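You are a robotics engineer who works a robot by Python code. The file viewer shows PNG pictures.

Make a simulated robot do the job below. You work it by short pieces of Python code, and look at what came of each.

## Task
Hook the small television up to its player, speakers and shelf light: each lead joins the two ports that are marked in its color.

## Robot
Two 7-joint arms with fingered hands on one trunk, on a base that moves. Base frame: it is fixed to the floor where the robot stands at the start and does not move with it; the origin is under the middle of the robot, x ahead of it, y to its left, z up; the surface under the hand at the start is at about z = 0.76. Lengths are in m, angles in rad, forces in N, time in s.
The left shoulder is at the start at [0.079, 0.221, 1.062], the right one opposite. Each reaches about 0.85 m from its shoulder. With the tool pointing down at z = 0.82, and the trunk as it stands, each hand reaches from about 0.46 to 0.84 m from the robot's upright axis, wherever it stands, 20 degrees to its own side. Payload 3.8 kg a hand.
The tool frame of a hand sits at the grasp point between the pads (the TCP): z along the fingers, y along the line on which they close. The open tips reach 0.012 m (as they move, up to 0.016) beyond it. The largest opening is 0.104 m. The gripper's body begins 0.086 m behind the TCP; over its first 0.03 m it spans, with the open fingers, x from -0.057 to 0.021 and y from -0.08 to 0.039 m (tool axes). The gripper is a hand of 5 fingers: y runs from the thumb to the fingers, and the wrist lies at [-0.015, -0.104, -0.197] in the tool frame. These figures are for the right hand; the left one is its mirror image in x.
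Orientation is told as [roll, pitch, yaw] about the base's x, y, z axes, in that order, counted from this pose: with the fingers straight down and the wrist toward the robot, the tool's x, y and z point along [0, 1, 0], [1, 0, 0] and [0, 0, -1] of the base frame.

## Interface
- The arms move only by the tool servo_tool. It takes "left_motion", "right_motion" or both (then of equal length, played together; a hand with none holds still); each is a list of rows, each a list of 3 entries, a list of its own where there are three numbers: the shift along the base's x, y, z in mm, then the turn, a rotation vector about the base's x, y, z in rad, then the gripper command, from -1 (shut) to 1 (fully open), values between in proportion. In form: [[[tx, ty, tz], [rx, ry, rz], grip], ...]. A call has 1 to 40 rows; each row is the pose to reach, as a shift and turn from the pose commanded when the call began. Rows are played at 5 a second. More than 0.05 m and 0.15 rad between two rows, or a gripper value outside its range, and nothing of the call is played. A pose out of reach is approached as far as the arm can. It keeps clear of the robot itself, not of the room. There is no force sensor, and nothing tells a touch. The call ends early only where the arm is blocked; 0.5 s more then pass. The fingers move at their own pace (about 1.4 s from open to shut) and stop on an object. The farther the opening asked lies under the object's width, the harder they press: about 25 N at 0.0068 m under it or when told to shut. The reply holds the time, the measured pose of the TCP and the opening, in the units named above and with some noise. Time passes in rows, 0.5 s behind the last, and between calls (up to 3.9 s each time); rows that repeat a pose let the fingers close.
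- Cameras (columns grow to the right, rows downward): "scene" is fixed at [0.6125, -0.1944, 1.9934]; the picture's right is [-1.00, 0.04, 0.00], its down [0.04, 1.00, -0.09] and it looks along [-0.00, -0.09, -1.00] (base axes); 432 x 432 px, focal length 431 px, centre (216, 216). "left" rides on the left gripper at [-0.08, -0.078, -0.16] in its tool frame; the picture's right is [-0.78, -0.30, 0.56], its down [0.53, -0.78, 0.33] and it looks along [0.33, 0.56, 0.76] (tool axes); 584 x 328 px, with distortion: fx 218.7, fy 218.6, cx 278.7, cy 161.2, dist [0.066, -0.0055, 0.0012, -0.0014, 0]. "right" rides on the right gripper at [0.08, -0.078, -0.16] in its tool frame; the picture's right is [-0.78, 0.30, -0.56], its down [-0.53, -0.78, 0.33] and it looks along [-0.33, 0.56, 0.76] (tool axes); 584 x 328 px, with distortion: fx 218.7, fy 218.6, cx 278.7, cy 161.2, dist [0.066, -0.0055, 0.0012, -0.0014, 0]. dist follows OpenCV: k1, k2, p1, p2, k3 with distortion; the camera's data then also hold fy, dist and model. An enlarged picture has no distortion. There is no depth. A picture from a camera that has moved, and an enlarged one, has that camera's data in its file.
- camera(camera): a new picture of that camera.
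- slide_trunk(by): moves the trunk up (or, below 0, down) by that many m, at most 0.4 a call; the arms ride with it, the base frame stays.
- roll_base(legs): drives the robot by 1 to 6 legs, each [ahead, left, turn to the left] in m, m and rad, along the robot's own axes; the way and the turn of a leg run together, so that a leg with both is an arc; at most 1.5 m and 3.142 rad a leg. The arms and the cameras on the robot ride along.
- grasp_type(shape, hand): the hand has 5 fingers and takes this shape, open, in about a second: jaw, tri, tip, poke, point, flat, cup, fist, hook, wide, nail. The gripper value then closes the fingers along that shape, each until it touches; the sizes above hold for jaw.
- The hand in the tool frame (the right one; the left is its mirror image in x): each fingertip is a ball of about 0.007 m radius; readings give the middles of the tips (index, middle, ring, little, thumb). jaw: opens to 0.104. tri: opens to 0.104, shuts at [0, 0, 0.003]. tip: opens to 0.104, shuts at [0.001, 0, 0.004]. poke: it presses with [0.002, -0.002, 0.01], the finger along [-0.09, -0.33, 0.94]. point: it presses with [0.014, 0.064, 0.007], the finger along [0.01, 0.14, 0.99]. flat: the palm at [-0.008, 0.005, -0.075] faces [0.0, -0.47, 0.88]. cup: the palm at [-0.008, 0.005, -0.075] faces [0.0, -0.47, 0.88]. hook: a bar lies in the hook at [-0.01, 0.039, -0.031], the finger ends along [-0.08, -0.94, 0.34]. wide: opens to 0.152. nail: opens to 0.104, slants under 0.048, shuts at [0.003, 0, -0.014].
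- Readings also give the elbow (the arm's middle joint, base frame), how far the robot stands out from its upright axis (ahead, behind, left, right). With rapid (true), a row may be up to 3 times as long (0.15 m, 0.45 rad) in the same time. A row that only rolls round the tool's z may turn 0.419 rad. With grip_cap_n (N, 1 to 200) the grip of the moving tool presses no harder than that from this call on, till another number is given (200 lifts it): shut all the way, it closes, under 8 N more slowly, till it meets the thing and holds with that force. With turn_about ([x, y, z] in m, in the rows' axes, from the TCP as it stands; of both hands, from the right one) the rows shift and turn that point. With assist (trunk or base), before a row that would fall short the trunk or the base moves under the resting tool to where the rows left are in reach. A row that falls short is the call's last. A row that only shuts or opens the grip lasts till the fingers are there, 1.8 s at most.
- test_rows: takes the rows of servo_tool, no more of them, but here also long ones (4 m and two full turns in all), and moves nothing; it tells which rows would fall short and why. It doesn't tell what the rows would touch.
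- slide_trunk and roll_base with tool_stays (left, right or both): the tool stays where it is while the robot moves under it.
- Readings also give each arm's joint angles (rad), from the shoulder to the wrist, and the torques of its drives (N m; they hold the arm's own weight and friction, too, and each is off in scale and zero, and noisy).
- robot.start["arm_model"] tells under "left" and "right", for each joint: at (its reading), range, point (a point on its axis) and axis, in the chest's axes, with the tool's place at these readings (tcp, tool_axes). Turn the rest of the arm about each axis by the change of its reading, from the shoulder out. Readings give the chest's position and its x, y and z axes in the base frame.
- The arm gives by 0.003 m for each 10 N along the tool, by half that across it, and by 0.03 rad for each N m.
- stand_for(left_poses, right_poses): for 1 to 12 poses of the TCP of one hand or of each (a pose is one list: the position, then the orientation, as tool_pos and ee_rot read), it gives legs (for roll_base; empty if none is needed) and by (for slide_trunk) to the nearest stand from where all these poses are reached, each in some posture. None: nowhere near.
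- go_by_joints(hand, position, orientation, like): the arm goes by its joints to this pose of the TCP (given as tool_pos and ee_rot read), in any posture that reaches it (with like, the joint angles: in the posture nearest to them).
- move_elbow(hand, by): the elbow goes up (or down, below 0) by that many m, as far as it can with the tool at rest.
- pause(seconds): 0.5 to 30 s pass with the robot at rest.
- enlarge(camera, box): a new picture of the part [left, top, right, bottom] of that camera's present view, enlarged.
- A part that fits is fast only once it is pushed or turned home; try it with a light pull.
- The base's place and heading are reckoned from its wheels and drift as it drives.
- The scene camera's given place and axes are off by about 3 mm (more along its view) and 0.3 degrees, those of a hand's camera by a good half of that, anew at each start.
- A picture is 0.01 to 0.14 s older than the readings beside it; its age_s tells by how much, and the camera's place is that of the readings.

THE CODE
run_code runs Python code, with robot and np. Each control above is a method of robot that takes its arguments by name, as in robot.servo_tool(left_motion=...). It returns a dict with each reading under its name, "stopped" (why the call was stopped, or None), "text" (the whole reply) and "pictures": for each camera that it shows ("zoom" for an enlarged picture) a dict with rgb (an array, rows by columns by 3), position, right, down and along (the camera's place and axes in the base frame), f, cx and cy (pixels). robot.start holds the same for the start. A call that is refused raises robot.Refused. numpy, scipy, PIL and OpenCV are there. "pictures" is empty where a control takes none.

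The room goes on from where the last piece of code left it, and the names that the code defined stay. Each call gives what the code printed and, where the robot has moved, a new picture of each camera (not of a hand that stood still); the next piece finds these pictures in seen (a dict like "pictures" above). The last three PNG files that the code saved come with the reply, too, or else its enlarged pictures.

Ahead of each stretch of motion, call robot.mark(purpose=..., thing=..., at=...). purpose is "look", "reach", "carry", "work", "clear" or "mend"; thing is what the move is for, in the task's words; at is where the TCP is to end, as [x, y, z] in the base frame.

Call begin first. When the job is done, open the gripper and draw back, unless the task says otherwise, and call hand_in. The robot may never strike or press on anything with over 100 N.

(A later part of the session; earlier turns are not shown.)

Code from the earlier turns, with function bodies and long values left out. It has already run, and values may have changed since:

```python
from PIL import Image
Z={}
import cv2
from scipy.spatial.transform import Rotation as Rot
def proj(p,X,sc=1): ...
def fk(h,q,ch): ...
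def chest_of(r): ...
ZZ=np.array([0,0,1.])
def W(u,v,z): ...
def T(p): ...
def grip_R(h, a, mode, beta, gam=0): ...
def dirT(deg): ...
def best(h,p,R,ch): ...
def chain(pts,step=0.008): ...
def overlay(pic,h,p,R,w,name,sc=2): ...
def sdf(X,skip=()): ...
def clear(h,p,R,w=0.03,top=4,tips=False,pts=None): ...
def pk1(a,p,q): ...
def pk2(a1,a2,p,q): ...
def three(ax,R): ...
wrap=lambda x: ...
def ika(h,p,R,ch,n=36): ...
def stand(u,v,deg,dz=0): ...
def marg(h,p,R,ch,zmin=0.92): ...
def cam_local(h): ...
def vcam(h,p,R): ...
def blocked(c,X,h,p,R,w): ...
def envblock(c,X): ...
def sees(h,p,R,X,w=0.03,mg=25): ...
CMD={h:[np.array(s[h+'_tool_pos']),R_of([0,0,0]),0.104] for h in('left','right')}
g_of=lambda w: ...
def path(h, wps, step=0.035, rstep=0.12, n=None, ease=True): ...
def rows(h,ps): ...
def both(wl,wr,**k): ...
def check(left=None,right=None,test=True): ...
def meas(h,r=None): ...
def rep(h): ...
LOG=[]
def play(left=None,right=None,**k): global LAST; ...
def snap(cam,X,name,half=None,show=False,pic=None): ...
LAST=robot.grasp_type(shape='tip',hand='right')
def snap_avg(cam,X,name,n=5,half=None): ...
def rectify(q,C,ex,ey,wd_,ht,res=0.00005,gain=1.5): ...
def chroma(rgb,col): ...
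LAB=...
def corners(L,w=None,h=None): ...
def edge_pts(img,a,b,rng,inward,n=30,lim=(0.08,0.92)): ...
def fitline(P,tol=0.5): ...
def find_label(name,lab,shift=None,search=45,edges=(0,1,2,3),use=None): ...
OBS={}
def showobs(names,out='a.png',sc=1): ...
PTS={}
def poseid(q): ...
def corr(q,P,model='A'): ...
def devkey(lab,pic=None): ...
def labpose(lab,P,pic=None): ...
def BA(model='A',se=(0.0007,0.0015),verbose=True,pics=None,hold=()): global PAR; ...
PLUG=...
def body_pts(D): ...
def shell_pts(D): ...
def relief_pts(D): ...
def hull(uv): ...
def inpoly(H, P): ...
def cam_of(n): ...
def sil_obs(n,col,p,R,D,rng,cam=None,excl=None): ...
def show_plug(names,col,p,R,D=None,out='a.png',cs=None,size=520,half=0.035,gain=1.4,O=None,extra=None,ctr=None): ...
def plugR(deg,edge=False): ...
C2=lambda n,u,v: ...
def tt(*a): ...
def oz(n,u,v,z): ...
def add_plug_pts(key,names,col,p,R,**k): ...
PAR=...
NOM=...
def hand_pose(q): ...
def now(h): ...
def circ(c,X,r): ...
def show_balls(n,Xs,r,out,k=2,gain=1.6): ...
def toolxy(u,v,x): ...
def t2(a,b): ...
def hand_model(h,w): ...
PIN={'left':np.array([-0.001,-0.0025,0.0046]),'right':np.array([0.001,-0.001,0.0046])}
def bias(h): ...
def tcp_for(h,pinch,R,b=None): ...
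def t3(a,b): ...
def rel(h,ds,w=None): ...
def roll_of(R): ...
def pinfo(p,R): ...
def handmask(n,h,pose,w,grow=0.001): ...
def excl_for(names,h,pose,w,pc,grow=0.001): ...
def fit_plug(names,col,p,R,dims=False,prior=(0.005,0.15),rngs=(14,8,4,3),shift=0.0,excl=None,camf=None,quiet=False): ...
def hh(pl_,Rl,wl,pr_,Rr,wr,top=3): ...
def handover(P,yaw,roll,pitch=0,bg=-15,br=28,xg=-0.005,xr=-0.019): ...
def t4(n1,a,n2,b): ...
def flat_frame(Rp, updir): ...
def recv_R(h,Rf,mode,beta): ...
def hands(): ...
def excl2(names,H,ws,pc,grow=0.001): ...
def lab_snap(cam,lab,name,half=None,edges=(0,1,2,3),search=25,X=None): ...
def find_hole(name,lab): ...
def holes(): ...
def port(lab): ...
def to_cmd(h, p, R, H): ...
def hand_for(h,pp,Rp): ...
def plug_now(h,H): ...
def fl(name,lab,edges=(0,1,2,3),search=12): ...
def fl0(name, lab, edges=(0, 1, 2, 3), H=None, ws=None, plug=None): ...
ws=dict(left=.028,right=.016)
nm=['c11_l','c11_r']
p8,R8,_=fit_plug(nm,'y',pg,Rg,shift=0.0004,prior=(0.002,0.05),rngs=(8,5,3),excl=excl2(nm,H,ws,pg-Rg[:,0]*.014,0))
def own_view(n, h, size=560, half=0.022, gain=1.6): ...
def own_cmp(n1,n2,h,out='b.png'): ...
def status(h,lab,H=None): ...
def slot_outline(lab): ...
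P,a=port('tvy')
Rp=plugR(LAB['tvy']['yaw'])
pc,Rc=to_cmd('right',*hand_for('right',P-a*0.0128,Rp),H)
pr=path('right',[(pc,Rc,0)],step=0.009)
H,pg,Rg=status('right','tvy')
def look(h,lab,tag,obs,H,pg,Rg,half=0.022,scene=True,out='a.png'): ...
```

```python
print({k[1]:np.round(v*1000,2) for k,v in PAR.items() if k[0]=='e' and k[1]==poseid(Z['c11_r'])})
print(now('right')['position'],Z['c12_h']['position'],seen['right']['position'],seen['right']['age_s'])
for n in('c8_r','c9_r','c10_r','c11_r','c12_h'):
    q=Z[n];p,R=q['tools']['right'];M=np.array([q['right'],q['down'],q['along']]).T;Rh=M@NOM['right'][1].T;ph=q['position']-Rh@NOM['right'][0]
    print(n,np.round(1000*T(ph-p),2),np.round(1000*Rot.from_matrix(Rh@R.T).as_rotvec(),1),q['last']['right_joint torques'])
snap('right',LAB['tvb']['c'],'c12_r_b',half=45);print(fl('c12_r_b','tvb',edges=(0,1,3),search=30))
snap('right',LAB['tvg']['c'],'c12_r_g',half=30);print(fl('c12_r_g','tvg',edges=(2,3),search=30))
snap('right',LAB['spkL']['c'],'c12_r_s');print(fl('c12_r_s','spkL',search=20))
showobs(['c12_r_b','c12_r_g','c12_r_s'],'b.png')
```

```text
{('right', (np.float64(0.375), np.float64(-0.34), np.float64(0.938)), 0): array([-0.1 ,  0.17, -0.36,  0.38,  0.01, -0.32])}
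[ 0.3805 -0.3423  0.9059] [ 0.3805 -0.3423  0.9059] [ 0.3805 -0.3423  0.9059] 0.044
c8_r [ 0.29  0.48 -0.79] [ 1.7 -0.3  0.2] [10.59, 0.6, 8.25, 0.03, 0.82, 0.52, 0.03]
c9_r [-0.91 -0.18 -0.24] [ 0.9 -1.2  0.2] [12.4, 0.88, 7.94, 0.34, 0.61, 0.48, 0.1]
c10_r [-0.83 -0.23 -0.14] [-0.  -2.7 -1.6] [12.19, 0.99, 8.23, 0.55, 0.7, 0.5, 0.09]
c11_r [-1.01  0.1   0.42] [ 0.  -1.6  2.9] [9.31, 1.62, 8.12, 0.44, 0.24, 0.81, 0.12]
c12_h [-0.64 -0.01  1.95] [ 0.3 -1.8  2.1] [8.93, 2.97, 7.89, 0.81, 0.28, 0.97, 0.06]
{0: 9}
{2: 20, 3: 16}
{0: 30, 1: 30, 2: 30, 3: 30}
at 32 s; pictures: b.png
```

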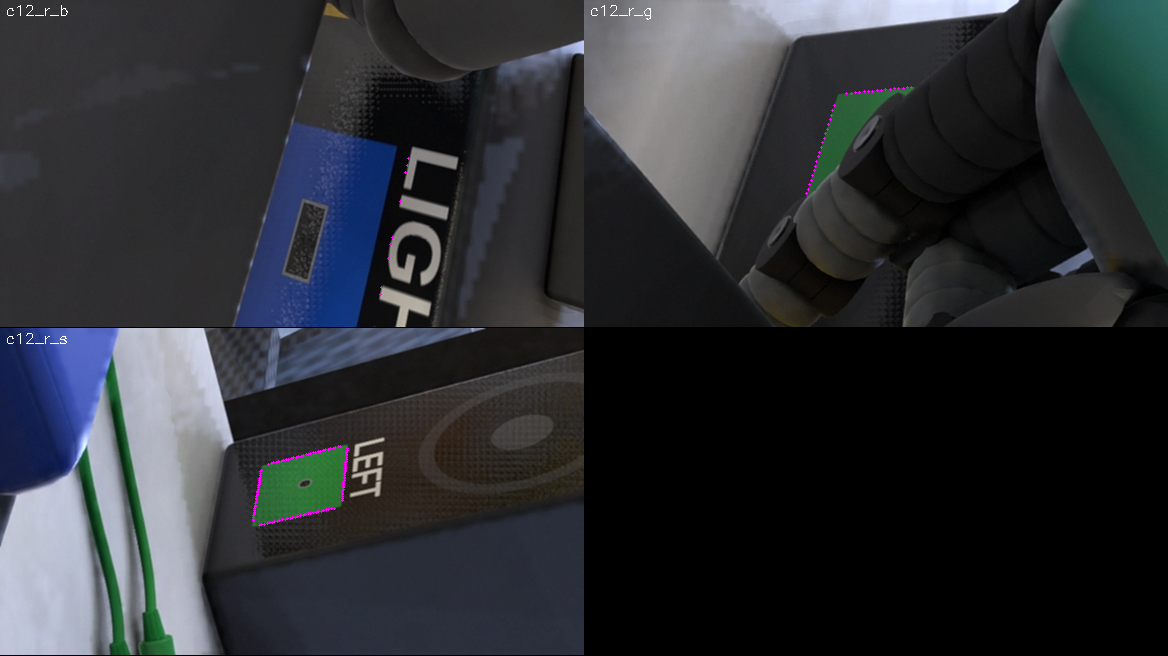

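```python
sh=np.array([305,241])-proj(cam_of('c12_r_b'),port('tvb')[0])[0];print(sh)
print(find_label('c12_r_b','tvb',shift=sh,edges=(0,3),use=cam_of('c12_r_b')));PTS[('c12_r_b','h_tvb')]=np.array([305.3,241.3])
print(fl0('c12_o','tvy',edges=(0,2,3)),fl0('c12_o','tvg'))
showobs(['c12_r_b','c12_o'],'b.png')
BA(se=(0.001,0.0015),verbose=2)
H,pg,Rg=status('right','tvy')
show_plug(['c12_o','c12_h','c12_s'],'y',pg,Rg,size=540,half=.022,gain=1.8,ctr=P-a*0.01,extra=[(slot_outline('tvy'),(0,255,0),True)])
```

```text
[8.6245 8.2967]
{0: 23, 3: 25}
{0: 30, 2: 27, 3: 30} {0: 30, 1: 30, 2: 7, 3: 11}
model A cost 21.5 n 302
('g',) [-12.     0.17   2.35   0.03] +- [1.3 0.1 0.1 0.1]
('m', 'left') [-0.74  0.67 -2.    1.12  0.83  1.02] +- [0.9 0.8 0.6 1.2 1.2 1.1]
('e', ('left', (np.float64(0.511), np.float64(-0.036), np.float64(1.284)), 0)) [-0.19  0.91  0.79  0.67 -0.07 -0.08] +- [0.7 0.8 0.7 1.2 1.1 0.9]
('m', 'scene') [-1.01  0.1  -0.57  0.82 -3.88  0.33] +- [2.1 2.2 1.7 1.7 1.7 1.8]
('e', ('left', (np.float64(0.645), np.float64(0.078), np.float64(0.996)), 0)) [ 0.34 -0.32 -0.22  0.05  0.57  0.  ] +- [0.6 0.6 0.5 1.2 1.3 1. ]
('m', 'right') [-0.3  -0.05  2.66 -0.56  0.43 -0.95] +- [0.9 0.7 0.8 1.3 1.  1.1]
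('e', ('right', (np.float64(0.356), np.float64(-0.361), np.float64(1.379)), 0)) [ 0.3   0.43  0.17  0.41 -0.48  0.81] +- [0.8 0.9 0.7 1.2 1.1 0.9]
('e', ('right', (np.float64(0.249), np.float64(-0.35), np.float64(1.055)), 0)) [ 0.57 -0.6  -0.19 -0.1  -0.44  0.62] +- [0.6 0.6 0.6 0.9 1.1 0.9]
('e', ('left', (np.float64(0.641), np.float64(0.01), np.float64(0.901)), 0)) [-0.83 -0.32  0.65 -0.38  0.14  0.04] +- [0.6 0.7 0.7 1.3 1.3 1.3]
('e', ('left', (np.float64(0.674), np.float64(0.129), np.float64(0.975)), 0)) [ 0.13  0.46 -0.16  0.4   0.43 -0.41] +- [0.6 0.6 0.6 1.2 1.4 1.1]
('e', ('left', (np.float64(0.499), np.float64(0.12), np.float64(1.016)), 0)) [-0.33 -0.45  0.26 -0.77  0.03  0.11] +- [0.7 0.8 0.7 1.1 1.2 1.1]
('e', ('right', (np.float64(0.394), np.float64(-0.229), np.float64(1.031)), 0)) [ 0.18 -0.14  0.34 -0.12 -0.36 -0.23] +- [0.9 0.8 0.8 1.3 1.3 1.2]
('e', ('left', (np.float64(0.506), np.float64(0.153), np.float64(1.038)), 0)) [-0.68 -0.2  -0.49 -0.47  0.23 -0.31] +- [0.7 0.8 0.7 1.1 1.2 1.1]
('e', ('right', (np.float64(0.375), np.float64(-0.34), np.float64(0.938)), 0)) [ 0.07  0.05 -0.16  0.25 -0.56 -0.53] +- [0.6 0.6 0.5 1.  1.3 1.1]
('e', ('right', (np.float64(0.38), np.float64(-0.342), np.float64(0.906)), 0)) [-0.63  1.02 -1.49 -0.09  1.4  -0.52] +- [0.6 0.5 0.6 1.  1.4 0.9]
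('e', ('right', (np.float64(0.25), np.float64(-0.35), np.float64(1.055)), 0)) [ 0.17 -0.13  0.05 -0.03 -0.16 -0.33] +- [0.9 0.9 0.8 1.3 1.3 1.2]
('e', ('right', (np.float64(0.408), np.float64(-0.207), np.float64(1.006)), 0)) [ 0.72 -0.62  0.34  0.06 -0.16 -0.41] +- [0.9 0.9 0.7 1.5 1.5 1.5]
spkL [0.8016 0.3044 0.7974] -0.47
tvg [ 0.6399 -0.096   0.7972] -1.49
tvy [ 0.6381 -0.166   0.7972] -1.49
tvb [ 0.6362 -0.236   0.7972] -1.49
tvr [ 0.6344 -0.306   0.7972] -1.49
pl [ 0.4454 -0.25    0.7968] -0.71
li [ 0.4345 -0.0189  0.7967] -0.56
spkR [ 0.7079 -0.6315  0.7966] -3.55
{}
tip-port mm [-3.6  -0.42  0.13] front [-12.9   -0.45   0.12] rot deg [-0.  -0.1  0.2]
at 32 s; pictures: b.png, a.png
```

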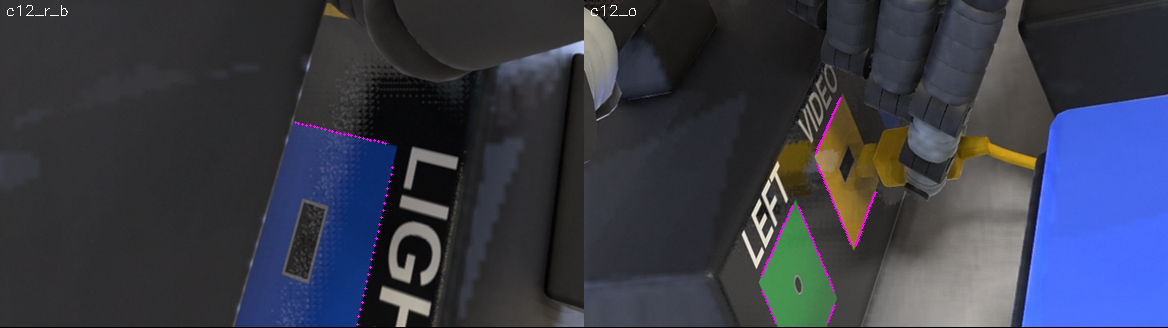

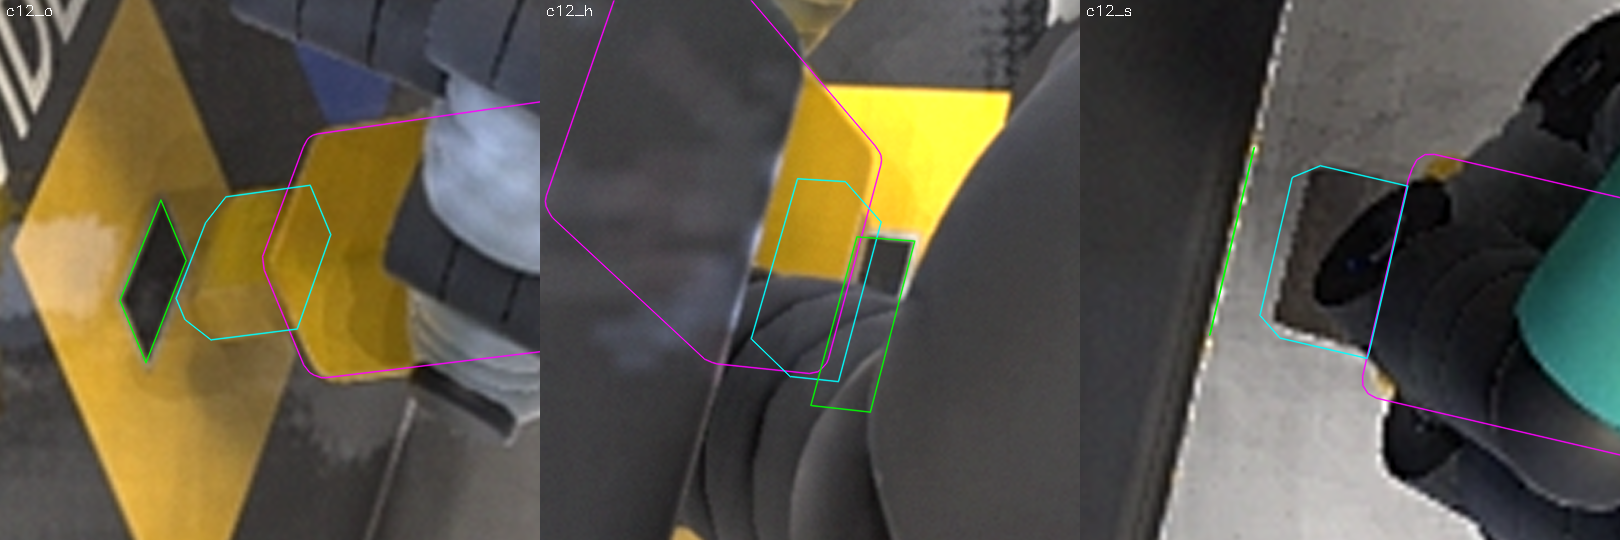

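```python
Rp=plugR(LAB['tvy']['yaw']);a,l=Rp[:,0],Rp[:,1]
robot.mark(purpose='work',thing='yellow lead plug into the television',at=list(CMD['right'][0]+a*0.014))
tq0=np.array(LAST['right_joint torques'])
play(None,rel('right',[a*2.5+l*.3,a*4.5+l*.3,a*6+l*.3,a*7.5+l*.3]))
def force(h,tq0):
    q=LAST[h+'_joint angles'];p,R,pts,axs=fk(h,q,chest_of(LAST));J=np.cross(axs,p-pts);d=np.array(LAST[h+'_joint torques'])-tq0
    return np.round(T(np.linalg.lstsq(J,d,rcond=None)[0]),1),np.round(d,2)
print(force('right',tq0))
pg2=pg+a*0.0075+l*0.0003
look('right','tvy','c13','left',H,pg2,Rg)
```

```text
right T [ 0.6116 -0.1656  0.8042] err mm [-0.5 -0.2  1.3] rot [ 0.    -0.     0.006] w 0.0115 q [ 1.5   1.45 -1.48  1.9   1.77 -0.61 -1.14] elb [ 0.26 -0.46  1.05]
(array([ 4.1,  0.1, -0.1]), array([ 1.08,  0.01,  1.02, -1.31, -0.3 ,  0.35, -0.09]))
at 33 s; pictures: scene, right, a.png
```

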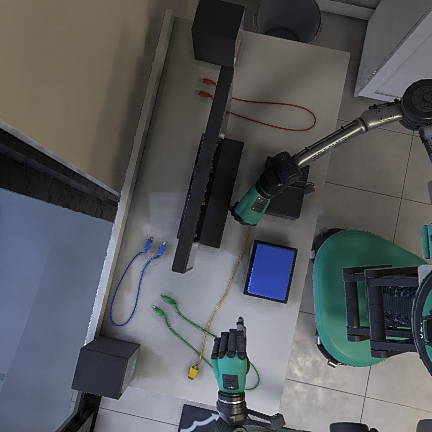

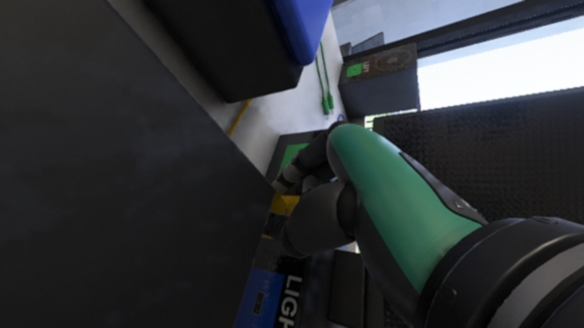

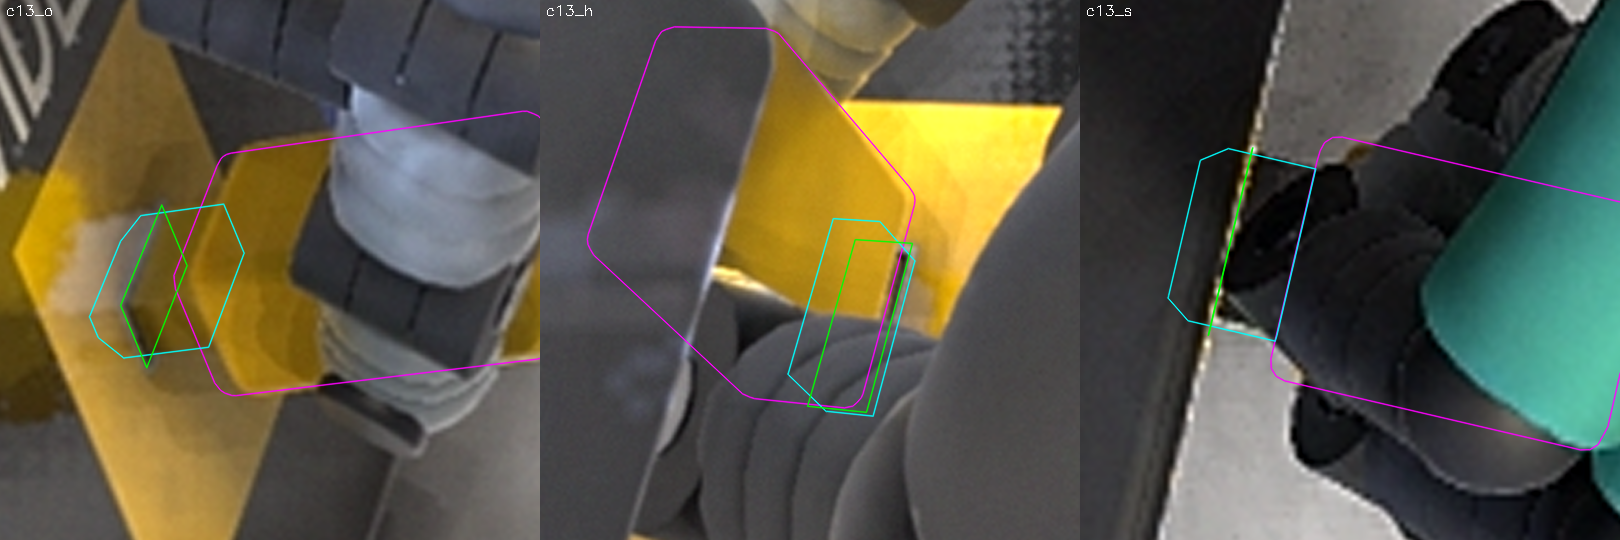

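```python
play(None,rel('right',[a*1.5,a*3,a*4.2]))
print(force('right',tq0))
pg2=pg+a*0.0117+l*0.0003
look('right','tvy','c14','left',H,pg2,Rg)
```

```text
right T [ 0.6139 -0.1642  0.8028] err mm [-2.4  1.3 -0.1] rot [0.    0.001 0.006] w 0.0115 q [ 1.5   1.44 -1.48  1.89  1.78 -0.62 -1.15] elb [ 0.27 -0.46  1.05]
(array([ 7.5, -0.6, -0.4]), array([ 1.88,  0.53,  1.46, -2.58, -0.77,  0.81, -0.2 ]))
at 34 s; pictures: scene, a.png
```

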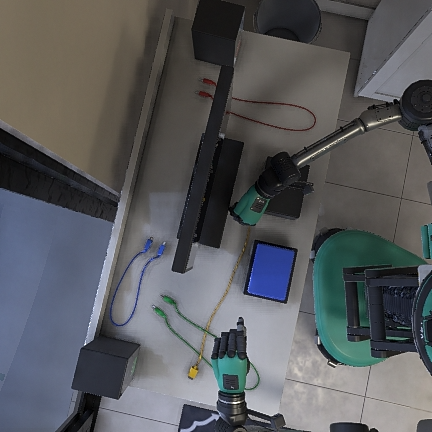

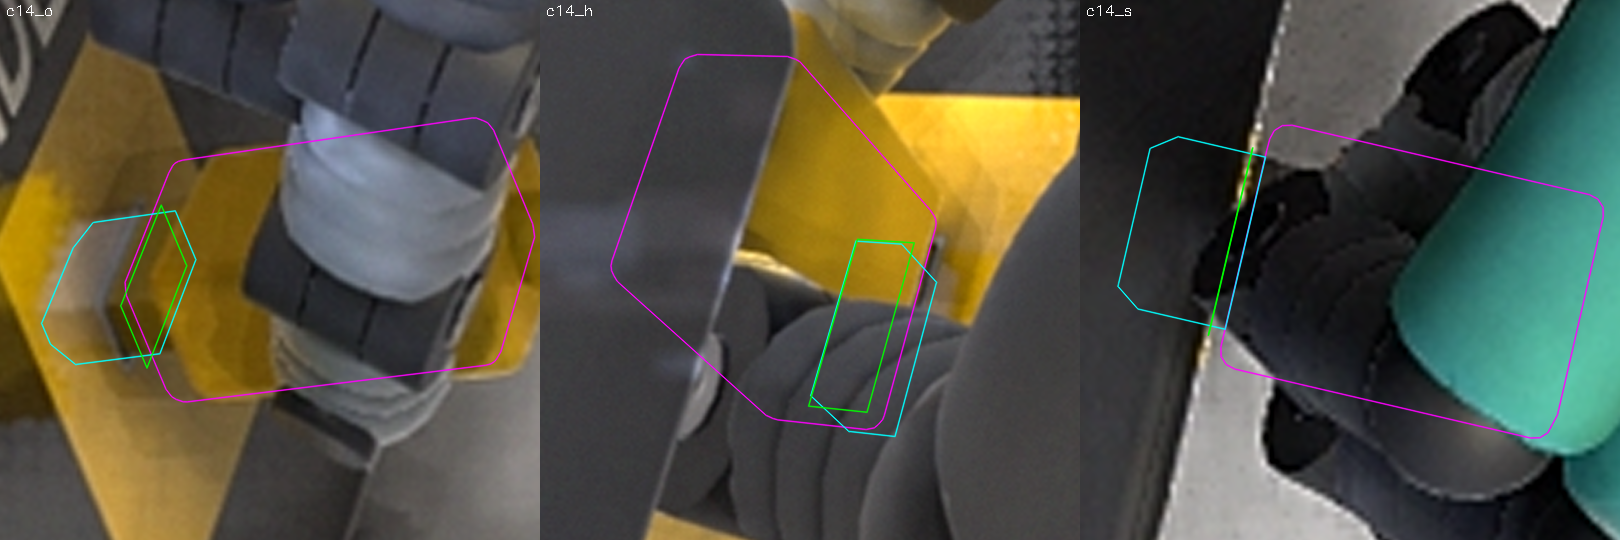

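```python
def scene_shift(ref,box,roi,out=None):
    r=robot.enlarge(camera='scene',box=box)['pictures']['zoom'];x0,y0,x1,y1=roi
    A=cv2.cvtColor(Z[ref]['rgb'],cv2.COLOR_RGB2GRAY).astype(np.float32)[y0:y1,x0:x1];B=cv2.cvtColor(r['rgb'],cv2.COLOR_RGB2GRAY).astype(np.float32)[y0:y1,x0:x1]
    Wm=np.eye(2,3,dtype=np.float32);cc,Wm=cv2.findTransformECC(A,B,Wm,cv2.MOTION_TRANSLATION,(3,200,1e-6),None,3)
    d=(Wm[0,2]*r['right']+Wm[1,2]*r['down'])*1.16/r['f'];return np.round(1000*T(d)[:2],2),round(cc,3)
def tv_shift():
    print('TV left corner',scene_shift('s_tv2',[150,190,250,290],(270,225,325,275)),'screen top corner',scene_shift('s_tv2',[150,190,250,290],(80,320,160,375)),'right corner',scene_shift('s_tv1',[165,125,265,225],(315,55,360,100)))
tv_shift()
print(Z['c12_o']['position'],Z['c13_o']['position'],Z['c14_o']['position'],LAST['chest position'],LOG[-3]['chest position'])
Image.fromarray(np.concatenate([Z['c12_o']['rgb'],Z['c14_o']['rgb']],0)).resize((1168,1308),Image.BICUBIC).save('a.png')
```

```text
TV left corner (array([-0.01,  0.03]), 1.0) screen top corner (array([-0.02, -0.01]), 0.999) right corner (array([ 0.27, -0.06]), 0.984)
[0.5064 0.1529 1.0379] [0.5061 0.153  1.038 ] [0.5063 0.152  1.0378] [0.0394, 0.0013, 1.0732] [0.0397, -0.0011, 1.0725]
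at 34 s; pictures: a.png
```

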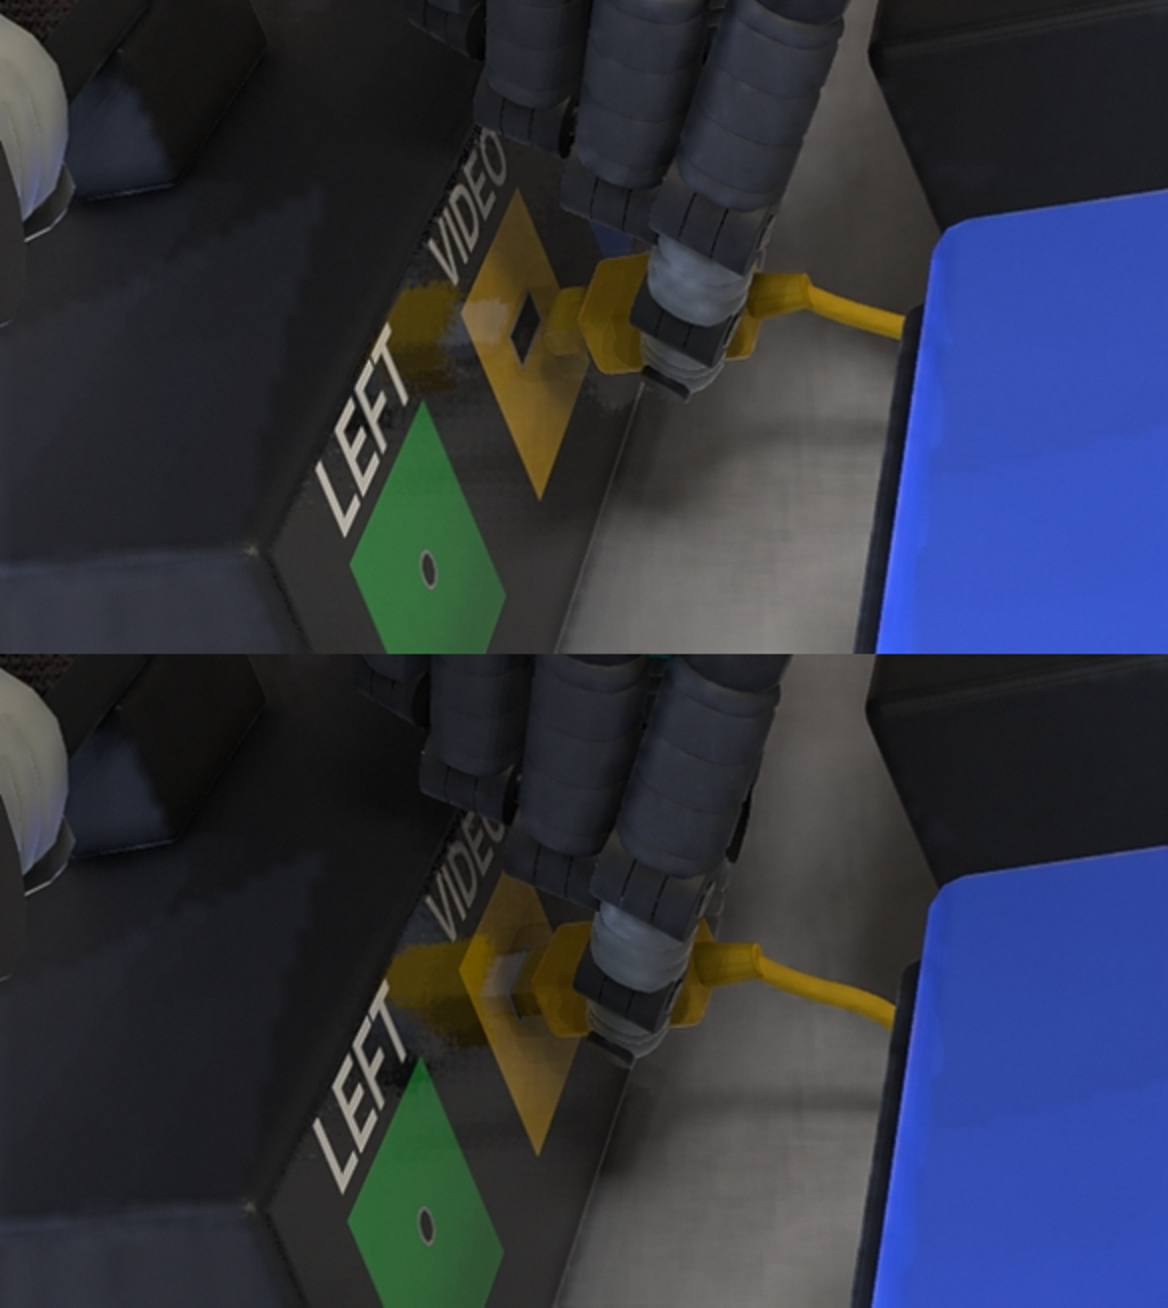

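```python
def gap_look(h,lab,tag,obs,refs,half=0.022,edges=(0,2,3)):
    # observer picture, tied to the labels it sees, with the outline of a fully seated plug
    P,a=port(lab);n=tag+'_o';snap(obs,P-a*0.01,n);c=cam_of(n);A=[];b=[]
    for lb,ed in refs:
        find_label(n,lb,shift=np.zeros(2),edges=ed,use=c);uv=proj(c,corners(LAB[lb]))
        for e,Q in OBS.pop((n,lb)).items():
            d=uv[(e+1)%4]-uv[e];nn=np.array([-d[1],d[0]])/np.linalg.norm(d);A.append(nn);b.append(np.median((Q-uv[e])@nn))
    sh=np.linalg.lstsq(np.array(A),np.array(b),rcond=None)[0];c['cx']+=sh[0];c['cy']+=sh[1];print('tie px',sh,np.round(np.array(A)@sh-b,1))
    return n,c
play(None,rel('right',[a*2,a*4,a*5.5,a*6.5]))
print(force('right',tq0))
n,c=gap_look('right','tvy','c15','left',[('tvg',(0,1)),('tvy',(2,3))]);snap('scene',P,'c15_s')
show_plug([n,'c15_s'],'y',port('tvy')[0],Rp,cs={n:c},size=600,half=.022,gain=2.2,ctr=P-a*0.01,extra=[(slot_outline('tvy'),(0,255,0),True)])
tv_shift()
```

```text
right T [ 0.6186 -0.163   0.803 ] err mm [-4.3  2.6  0.1] rot [-0.     0.003  0.005] w 0.0115 q [ 1.5   1.42 -1.47  1.87  1.78 -0.63 -1.16] elb [ 0.27 -0.46  1.05]
(array([10.7,  0.6, -0.5]), array([ 2.69, -0.07,  2.37, -3.24, -0.75,  1.07, -0.33]))
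tie px [-5.3523 -0.9668] [ 0.2 -0.2  0.3 -0.1]
TV left corner (array([0.  , 0.03]), 1.0) screen top corner (array([-0.01, -0.01]), 0.999) right corner (array([ 0.26, -0.02]), 0.986)
at 35 s; pictures: scene, right, a.png
```

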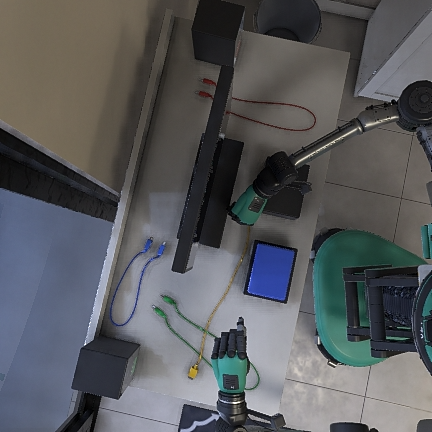

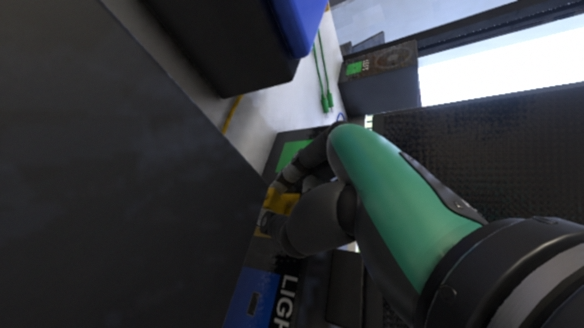

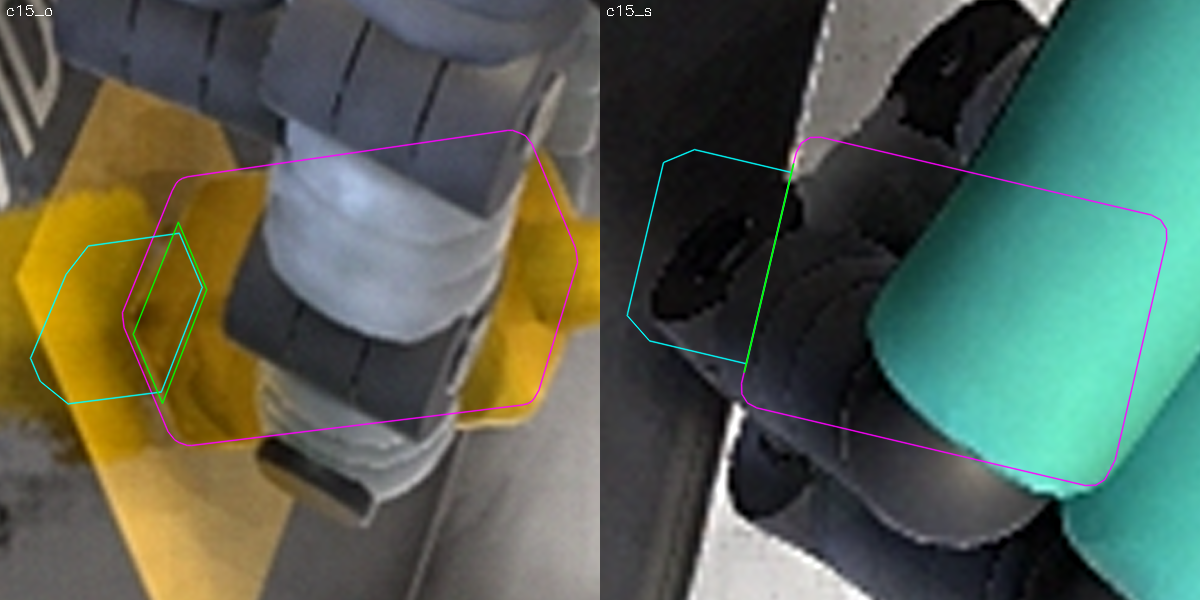

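```python
play(None,rel('right',[a*1.5-l*1.0,a*3-l*1.8]))
print(force('right',tq0))
n,c=gap_look('right','tvy','c16','left',[('tvg',(0,1)),('tvy',(2,3))])
n0='c15_o';c0=dict(cam_of(n0));c0['cx']-=5.35;c0['cy']-=0.97
show_plug([n0,n],'y',port('tvy')[0],Rp,cs={n:c,n0:c0},size=600,half=.022,gain=2.2,ctr=P-a*0.01)
tv_shift()
```

```text
right T [ 0.6201 -0.1646  0.8039] err mm [-5.7  3.   1. ] rot [-0.     0.005  0.008] w 0.0114 q [ 1.5   1.42 -1.47  1.86  1.8  -0.63 -1.17] elb [ 0.27 -0.45  1.04]
(array([14. , -0.1, -0.4]), array([ 3.39,  0.49,  3.29, -4.42, -1.15,  1.72, -0.43]))
tie px [1.1305 3.3004] [-0.1 -0.  -0.1 -0. ]
TV left corner (array([0.03, 0.03]), 1.0) screen top corner (array([-0., -0.]), 0.999) right corner (array([ 0.23, -0.01]), 0.987)
at 35 s; pictures: scene, a.png
```

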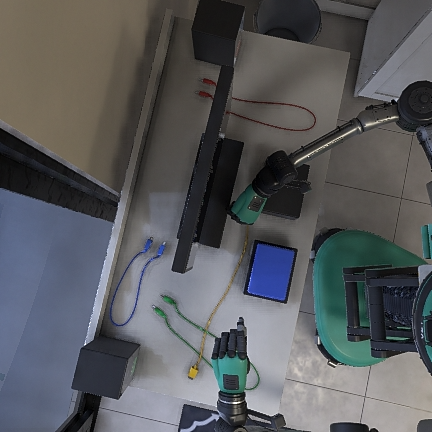

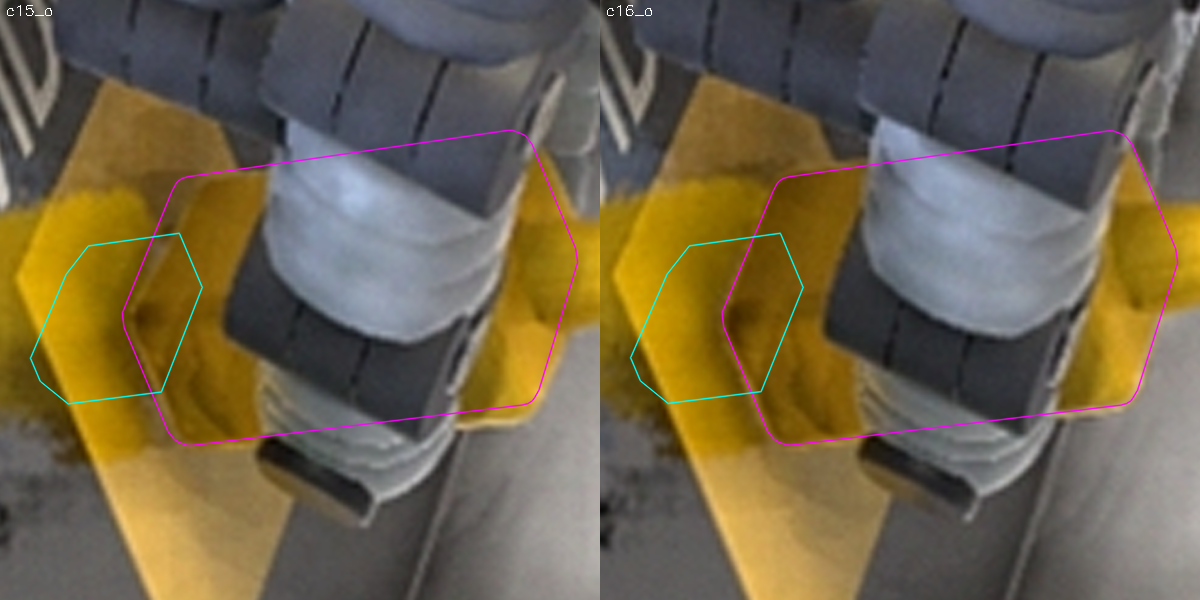

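```python
play(None,rel('right',[-a*4+l*0.8,-a*8+l*1.5,-a*10.2+l*1.5]))
print(force('right',tq0))
n,c=gap_look('right','tvy','c17','left',[('tvg',(0,1)),('tvy',(2,3))])
show_plug([n],'y',port('tvy')[0],Rp,cs={n:c},size=600,half=.022,gain=2.2,ctr=P-a*0.01)
```

```text
right T [ 0.6172 -0.1659  0.8038] err mm [ 1.5 -0.2  0.9] rot [-0.002 -0.006  0.002] w 0.0114 q [ 1.5   1.44 -1.47  1.89  1.78 -0.61 -1.15] elb [ 0.26 -0.46  1.05]
(array([-3.1,  0.1,  1.8]), array([ 0.14, -0.2 ,  0.11,  0.97,  0.32, -0.44,  0.11]))
tie px [-1.3396  2.459 ] [ 0.3 -0.2  0.3 -0.2]
at 36 s; pictures: scene, a.png
```

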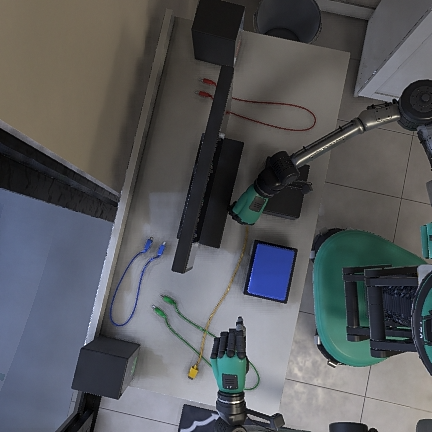

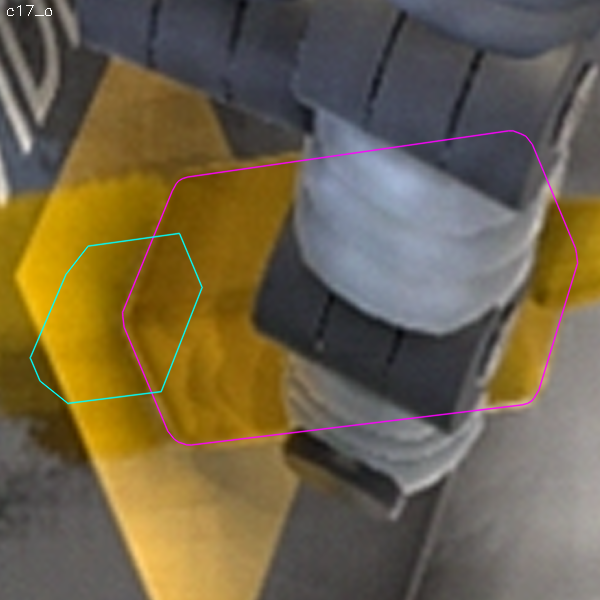

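```python
ps=rel('right',[a*1.5,a*1.5,a*1+ZZ*12,ZZ*35-a*2,ZZ*65-a*8,ZZ*90-a*15],w=[0,.032,.032,.032,.032,.032]);check(None,ps,test=False)
robot.mark(purpose='clear',thing='yellow lead plug',at=list(ps[-1][0]))
play(None,ps)
n,c=gap_look('right','tvy','c18','left',[('tvg',(0,1)),('tvy',(2,3))])
show_plug([n],'y',port('tvy')[0],Rp,cs={n:c},size=600,half=.035,gain=1.8,ctr=P-a*0.015)
snap('scene',W(.65,.22,.77),'c18_s',half=65,show=True);snap('right',W(.68,.22,.77),'c18_r',half=40,show=True)
```

```text
right 6 rows; min clear ((4, 'tvbase', 'itip'), 1)
right T [ 0.6003 -0.1676  0.8937] err mm [-0.3 -2.2  0.8] rot [-0.002 -0.004  0.004] w 0.0333 q [ 1.6   1.51 -1.32  1.98  1.8  -0.82 -1.04] elb [ 0.25 -0.46  1.06]
tie px [ 3.7624 -3.4507] [ 0.1 -0.   0.1 -0. ]
at 39 s; pictures: scene, right, a.png, c18_s.png, c18_r.png
```

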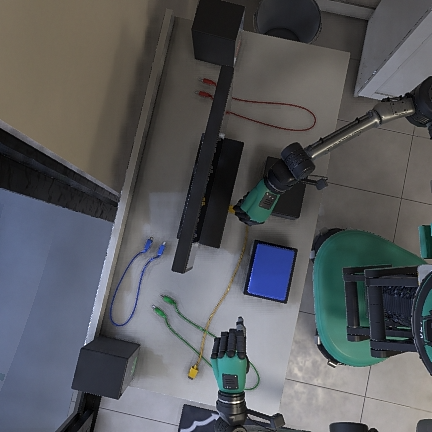

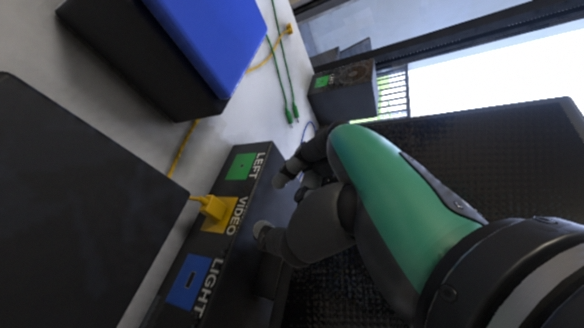

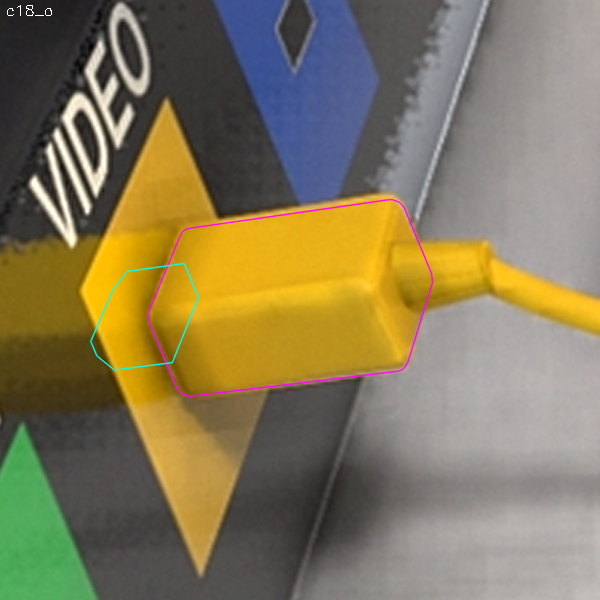

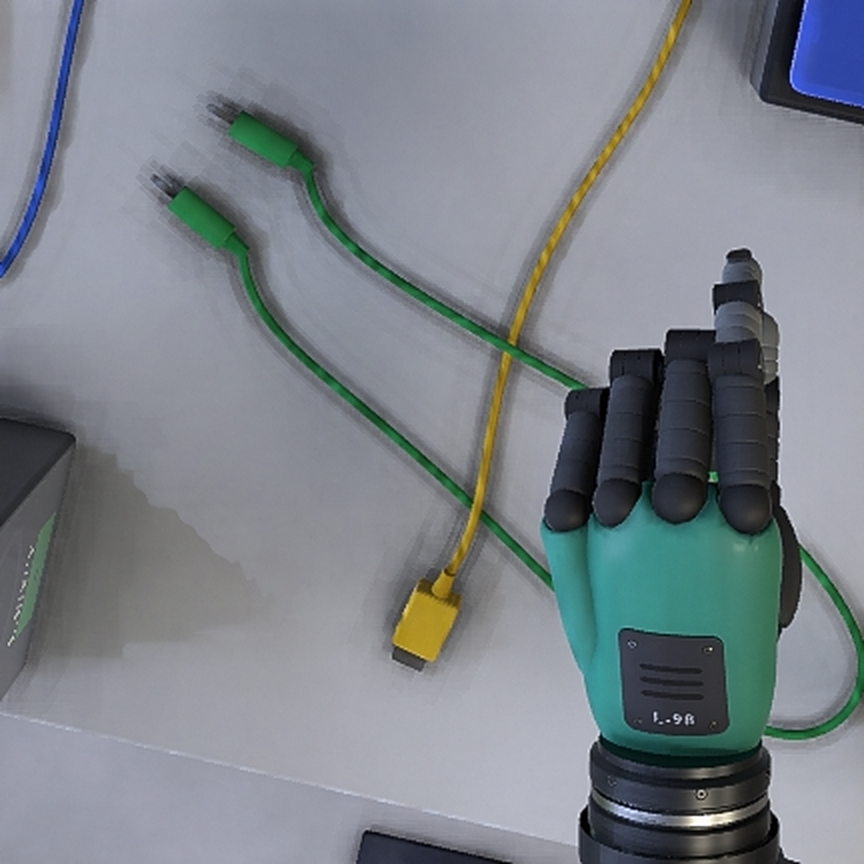

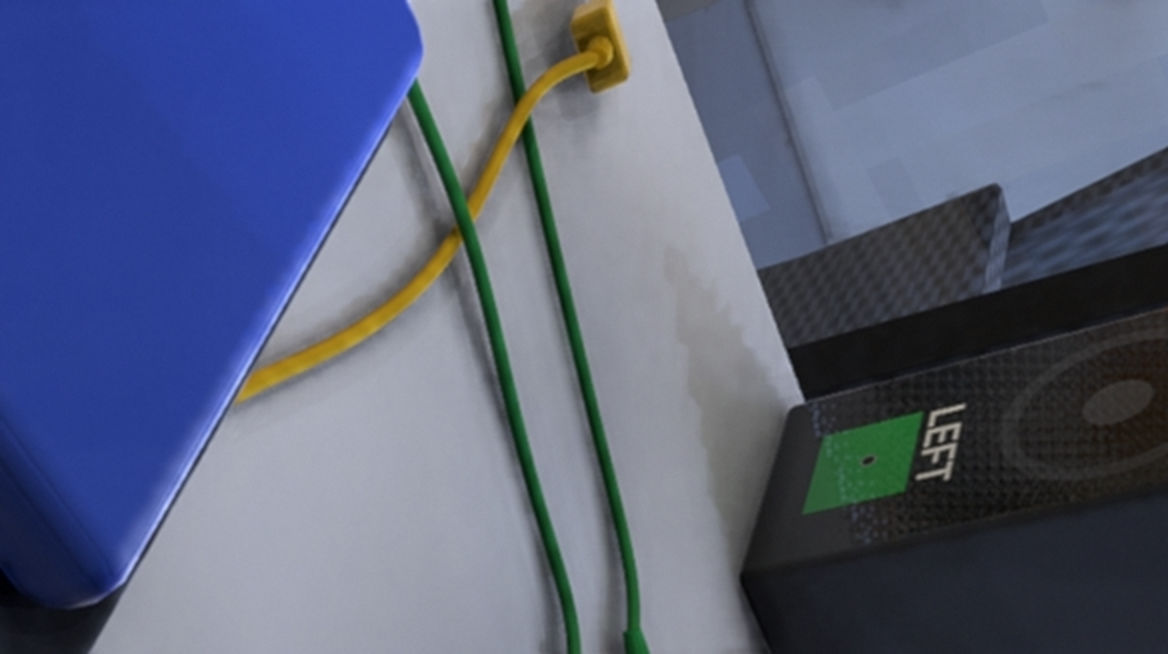

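```python
def poseT(h,u,v,z,a,m,b,g=0):
    R=grip_R(h,dirT(a),m,b,g);return W(u,v,z)-R@[0,0,.004],R
OPS={'gB':('left',.752,.12,.769,-28,'I',33),'Lspk':('left',.783,.304,.799,0,'I',33),'yB':('left',.645,.29,.77,80,'L',25),'plL':('left',.42,-.25,.799,0,'L',25),
'gA_I':('left',.766,.157,.769,-28,'I',20),'TVg_I':('left',.62,-.096,.799,-1.5,'I',20),'gA_L':('left',.766,.157,.769,-28,'L',28),'TVg_L':('left',.62,-.096,.799,-1.5,'L',28),'gA_R':('right',.766,.157,.769,-28,'L',28),
'bA':('left',.838,-.02,.77,-105,'I',33),'bB':('left',.80,-.012,.77,-112,'I',36),'TVb':('right',.616,-.236,.799,-1.5,'L',27),'liI':('left',.41,-.019,.799,0,'I',33),'liL':('left',.41,-.019,.799,0,'L',28),
'sdI':('left',.62,.2,.77,5,'I',33),'rpL':('left',.62,.2,.77,5,'L',-15)}
for k,o in OPS.items(): print(k,clear(o[0],*poseT(*o),0.02,3))
print(list(OPS))
for u in(0.0,0.05):
  for v in(-0.15,-0.05,0.05):
    for dg in(-25,-12,0):
        ch=stand(u,v,dg);print(u,v,dg,np.round([marg(o[0],*poseT(*o),ch,0.9) for o in OPS.values()],2))
```

```text
gB [(12, 'table', 'index'), (18, 'screen', 'cam'), (43, 'lens', 'wrist')]
Lspk [(8, 'Lspk', 'itip'), (42, 'table', 'index'), (123, 'rim', 'itip')]
yB [(12, 'table', 'index'), (95, 'lens', 'cam'), (96, 'light', 'cam')]
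plL [(13, 'player', 'ring'), (41, 'table', 'index'), (112, 'light', 'thumb')]
gA_I [(12, 'table', 'index'), (37, 'screen', 'cam'), (60, 'Lspk', 'index')]
TVg_I [(-5, 'lens', 'little'), (-1, 'light', 'little'), (2, 'tvbase', 'itip')]
gA_L [(10, 'Lspk', 'wrist'), (10, 'table', 'index'), (114, 'screen', 'ring')]
TVg_L [(3, 'tvbase', 'ttip'), (17, 'lens', 'thumb'), (21, 'light', 'thumb')]
gA_R [(10, 'table', 'index'), (43, 'screen', 'wrist'), (60, 'Lspk', 'index')]
bA [(13, 'screen', 'cam'), (13, 'table', 'index'), (24, 'rim', 'ring')]
bB [(12, 'table', 'index'), (13, 'screen', 'cam'), (46, 'tvbase', 'ttip')]
TVb [(8, 'tvbase', 'ring'), (13, 'player', 'thumb'), (40, 'table', 'index')]
liI [(14, 'light', 'itip'), (22, 'lens', 'itip'), (42, 'table', 'index')]
liL [(12, 'lens', 'little'), (14, 'light', 'ring'), (40, 'table', 'index')]
sdI [(13, 'table', 'index'), (30, 'lens', 'wrist'), (47, 'light', 'wrist')]
rpL [(14, 'table', 'index'), (75, 'Lspk', 'wrist'), (127, 'light', 'index')]
['gB', 'Lspk', 'yB', 'plL', 'gA_I', 'TVg_I', 'gA_L', 'TVg_L', 'gA_R', 'bA', 'bB', 'TVb', 'liI', 'liL', 'sdI', 'rpL']
0.0 -0.15 -25 [ 0.82  0.79  0.74  0.02  0.8   0.   -1.    0.51 -1.   -1.    0.42  0.45 -1.   -1.    0.32  0.37]
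0.0 -0.15 -12 [ 0.85  0.77  0.84  0.21  0.84  0.09 -1.    0.69 -1.   -1.   -1.    0.85  0.04 -1.    0.31  0.29]
0.0 -0.15 0 [ 0.9   0.64  1.    0.39  0.9   0.17 -1.    0.91 -1.   -1.   -1.    0.86  0.2   0.04  0.34 -1.  ]
0.0 -0.05 -25 [ 0.67  0.6   0.56  0.29  0.67 -1.    0.52  0.57 -1.    0.4   0.65  0.63  0.14 -1.    0.14  0.53]
0.0 -0.05 -12 [ 0.71  0.6   0.7   0.49  0.72  0.09 -1.    0.78 -1.   -1.   -1.    1.02  0.32 -1.    0.15  0.48]
0.0 -0.05 0 [ 0.79  0.7   0.88  0.54  0.78  0.16 -1.    0.86 -1.   -1.   -1.    0.88  0.31  0.09  0.2  -1.  ]
0.0 0.05 -25 [ 0.54  0.44  0.49  0.63  0.58  0.03  0.7   0.73 -1.   -1.    0.6   0.71  0.27 -1.    0.15  0.65]
0.0 0.05 -12 [ 0.61  0.46  0.66  0.46  0.64  0.07 -1.    0.91 -1.   -1.   -1.    0.91  0.22  0.09  0.06  0.65]
0.0 0.05 0 [ 0.62  0.59  0.82  0.2   0.51 -1.   -1.    0.56 -1.   -1.   -1.    0.94  0.08  0.26  0.08  0.55]
0.05 -0.15 -25 [ 0.61  0.72  0.56 -1.    0.74 -1.    0.49  0.32 -1.    0.91  0.93  0.62 -1.   -1.    0.29  0.45]
0.05 -0.15 -12 [ 0.77  0.69  0.64  0.08  0.76 -1.   -1.    0.49 -1.    0.48  0.66  0.85 -1.   -1.    0.27  0.47]
0.05 -0.15 0 [ 0.82  0.72  0.78  0.25  0.81  0.06 -1.    0.68 -1.   -1.   -1.    0.64  0.08 -1.    0.29  0.4 ]
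0.05 -0.05 -25 [ 0.59  0.54  0.38  0.2   0.6  -1.    0.65  0.38 -1.    0.99  1.06  0.81  0.08 -1.    0.23  0.59]
0.05 -0.05 -12 [ 0.62  0.51  0.5   0.38  0.64 -1.    0.62  0.58 -1.    0.55  0.75  0.86  0.23 -1.    0.12  0.57]
0.05 -0.05 0 [ 0.68  0.55  0.66  0.52  0.7   0.1  -1.    0.79 -1.   -1.   -1.    0.65  0.24 -1.    0.09  0.54]
0.05 0.05 -25 [ 0.46  0.35  0.3   0.55  0.5  -1.    0.77  0.55 -1.    0.93  1.07  0.91  0.31 -1.    0.21  0.71]
0.05 0.05 -12 [ 0.51  0.35  0.46  0.43  0.55  0.05  0.77  0.78 -1.   -1.    0.65  0.97  0.18 -1.    0.14  0.72]
0.05 0.05 0 [ 0.58  0.43  0.64  0.19  0.63 -1.   -1.    0.64  0.34 -1.   -1.    0.78  0.04  0.12  0.1   0.67]
at 39 s; pictures: none, as the robot has not moved
```

```python
def near(h,p,R,ch,q0,n=72):
    o=ika(h,p,R,ch,n)
    return min(o,key=lambda x:np.linalg.norm(x[1]-q0)) if o else None
qs={h:np.array(LAST[h+'_joint angles']) for h in CMD}
for f in np.linspace(0,1,6):
    ch=stand(0.05*f,-0.02*f,14.4-32.4*f);o=[]
    for h in CMD:
        x=near(h,*CMD[h][:2],ch,qs[h]);qs[h]=x[1];o.append((round(x[0],2),round(marg(h,*CMD[h][:2],ch,.88),2),np.round(x[1],2),np.round(T(x[2]),2)))
    print(round(f,1),*o)
```

```text
0.0 (np.float64(0.66), np.float64(0.72), array([ 1.09,  0.26, -0.42,  1.33,  2.01, -1.28, -0.9 ]), array([0.23, 0.35, 0.89])) (np.float64(0.53), np.float64(0.53), array([ 1.53,  1.51, -1.25,  1.98,  1.79, -0.83, -1.03]), array([ 0.25, -0.46,  1.06]))
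0.2 (np.float64(0.77), np.float64(0.56), array([ 0.96,  0.44, -0.33,  1.52,  2.06, -1.24, -0.84]), array([0.24, 0.37, 0.88])) (np.float64(0.57), np.float64(0.57), array([ 1.42,  1.3 , -1.11,  1.94,  1.69, -0.9 , -0.97]), array([ 0.26, -0.47,  1.04]))
0.4 (np.float64(0.76), np.float64(0.61), array([ 0.8 ,  0.59, -0.18,  1.68,  2.1 , -1.21, -0.81]), array([0.24, 0.38, 0.87])) (np.float64(0.62), np.float64(0.62), array([ 1.54,  1.12, -1.22,  1.89,  1.66, -0.91, -0.95]), array([ 0.26, -0.47,  1.03]))
0.6 (np.float64(0.7), np.float64(0.4), array([ 0.59,  0.7 ,  0.05,  1.81,  2.14, -1.2 , -0.78]), array([0.25, 0.38, 0.86])) (np.float64(0.68), np.float64(0.68), array([ 1.58,  0.94, -1.26,  1.83,  1.63, -0.93, -0.94]), array([ 0.26, -0.47,  1.03]))
0.8 (np.float64(0.59), np.float64(0.48), array([ 0.35,  0.73,  0.33,  1.92,  2.17, -1.22, -0.76]), array([0.25, 0.37, 0.86])) (np.float64(0.75), np.float64(0.75), array([ 1.59,  0.76, -1.27,  1.76,  1.61, -0.95, -0.95]), array([ 0.26, -0.47,  1.02]))
1.0 (np.float64(0.5), np.float64(0.38), array([ 0.12,  0.69,  0.62,  2.01,  2.2 , -1.27, -0.74]), array([0.25, 0.36, 0.85])) (np.float64(0.83), np.float64(0.83), array([ 1.59,  0.59, -1.26,  1.69,  1.59, -0.98, -0.97]), array([ 0.26, -0.46,  1.01]))
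at 39 s; pictures: none, as the robot has not moved
```

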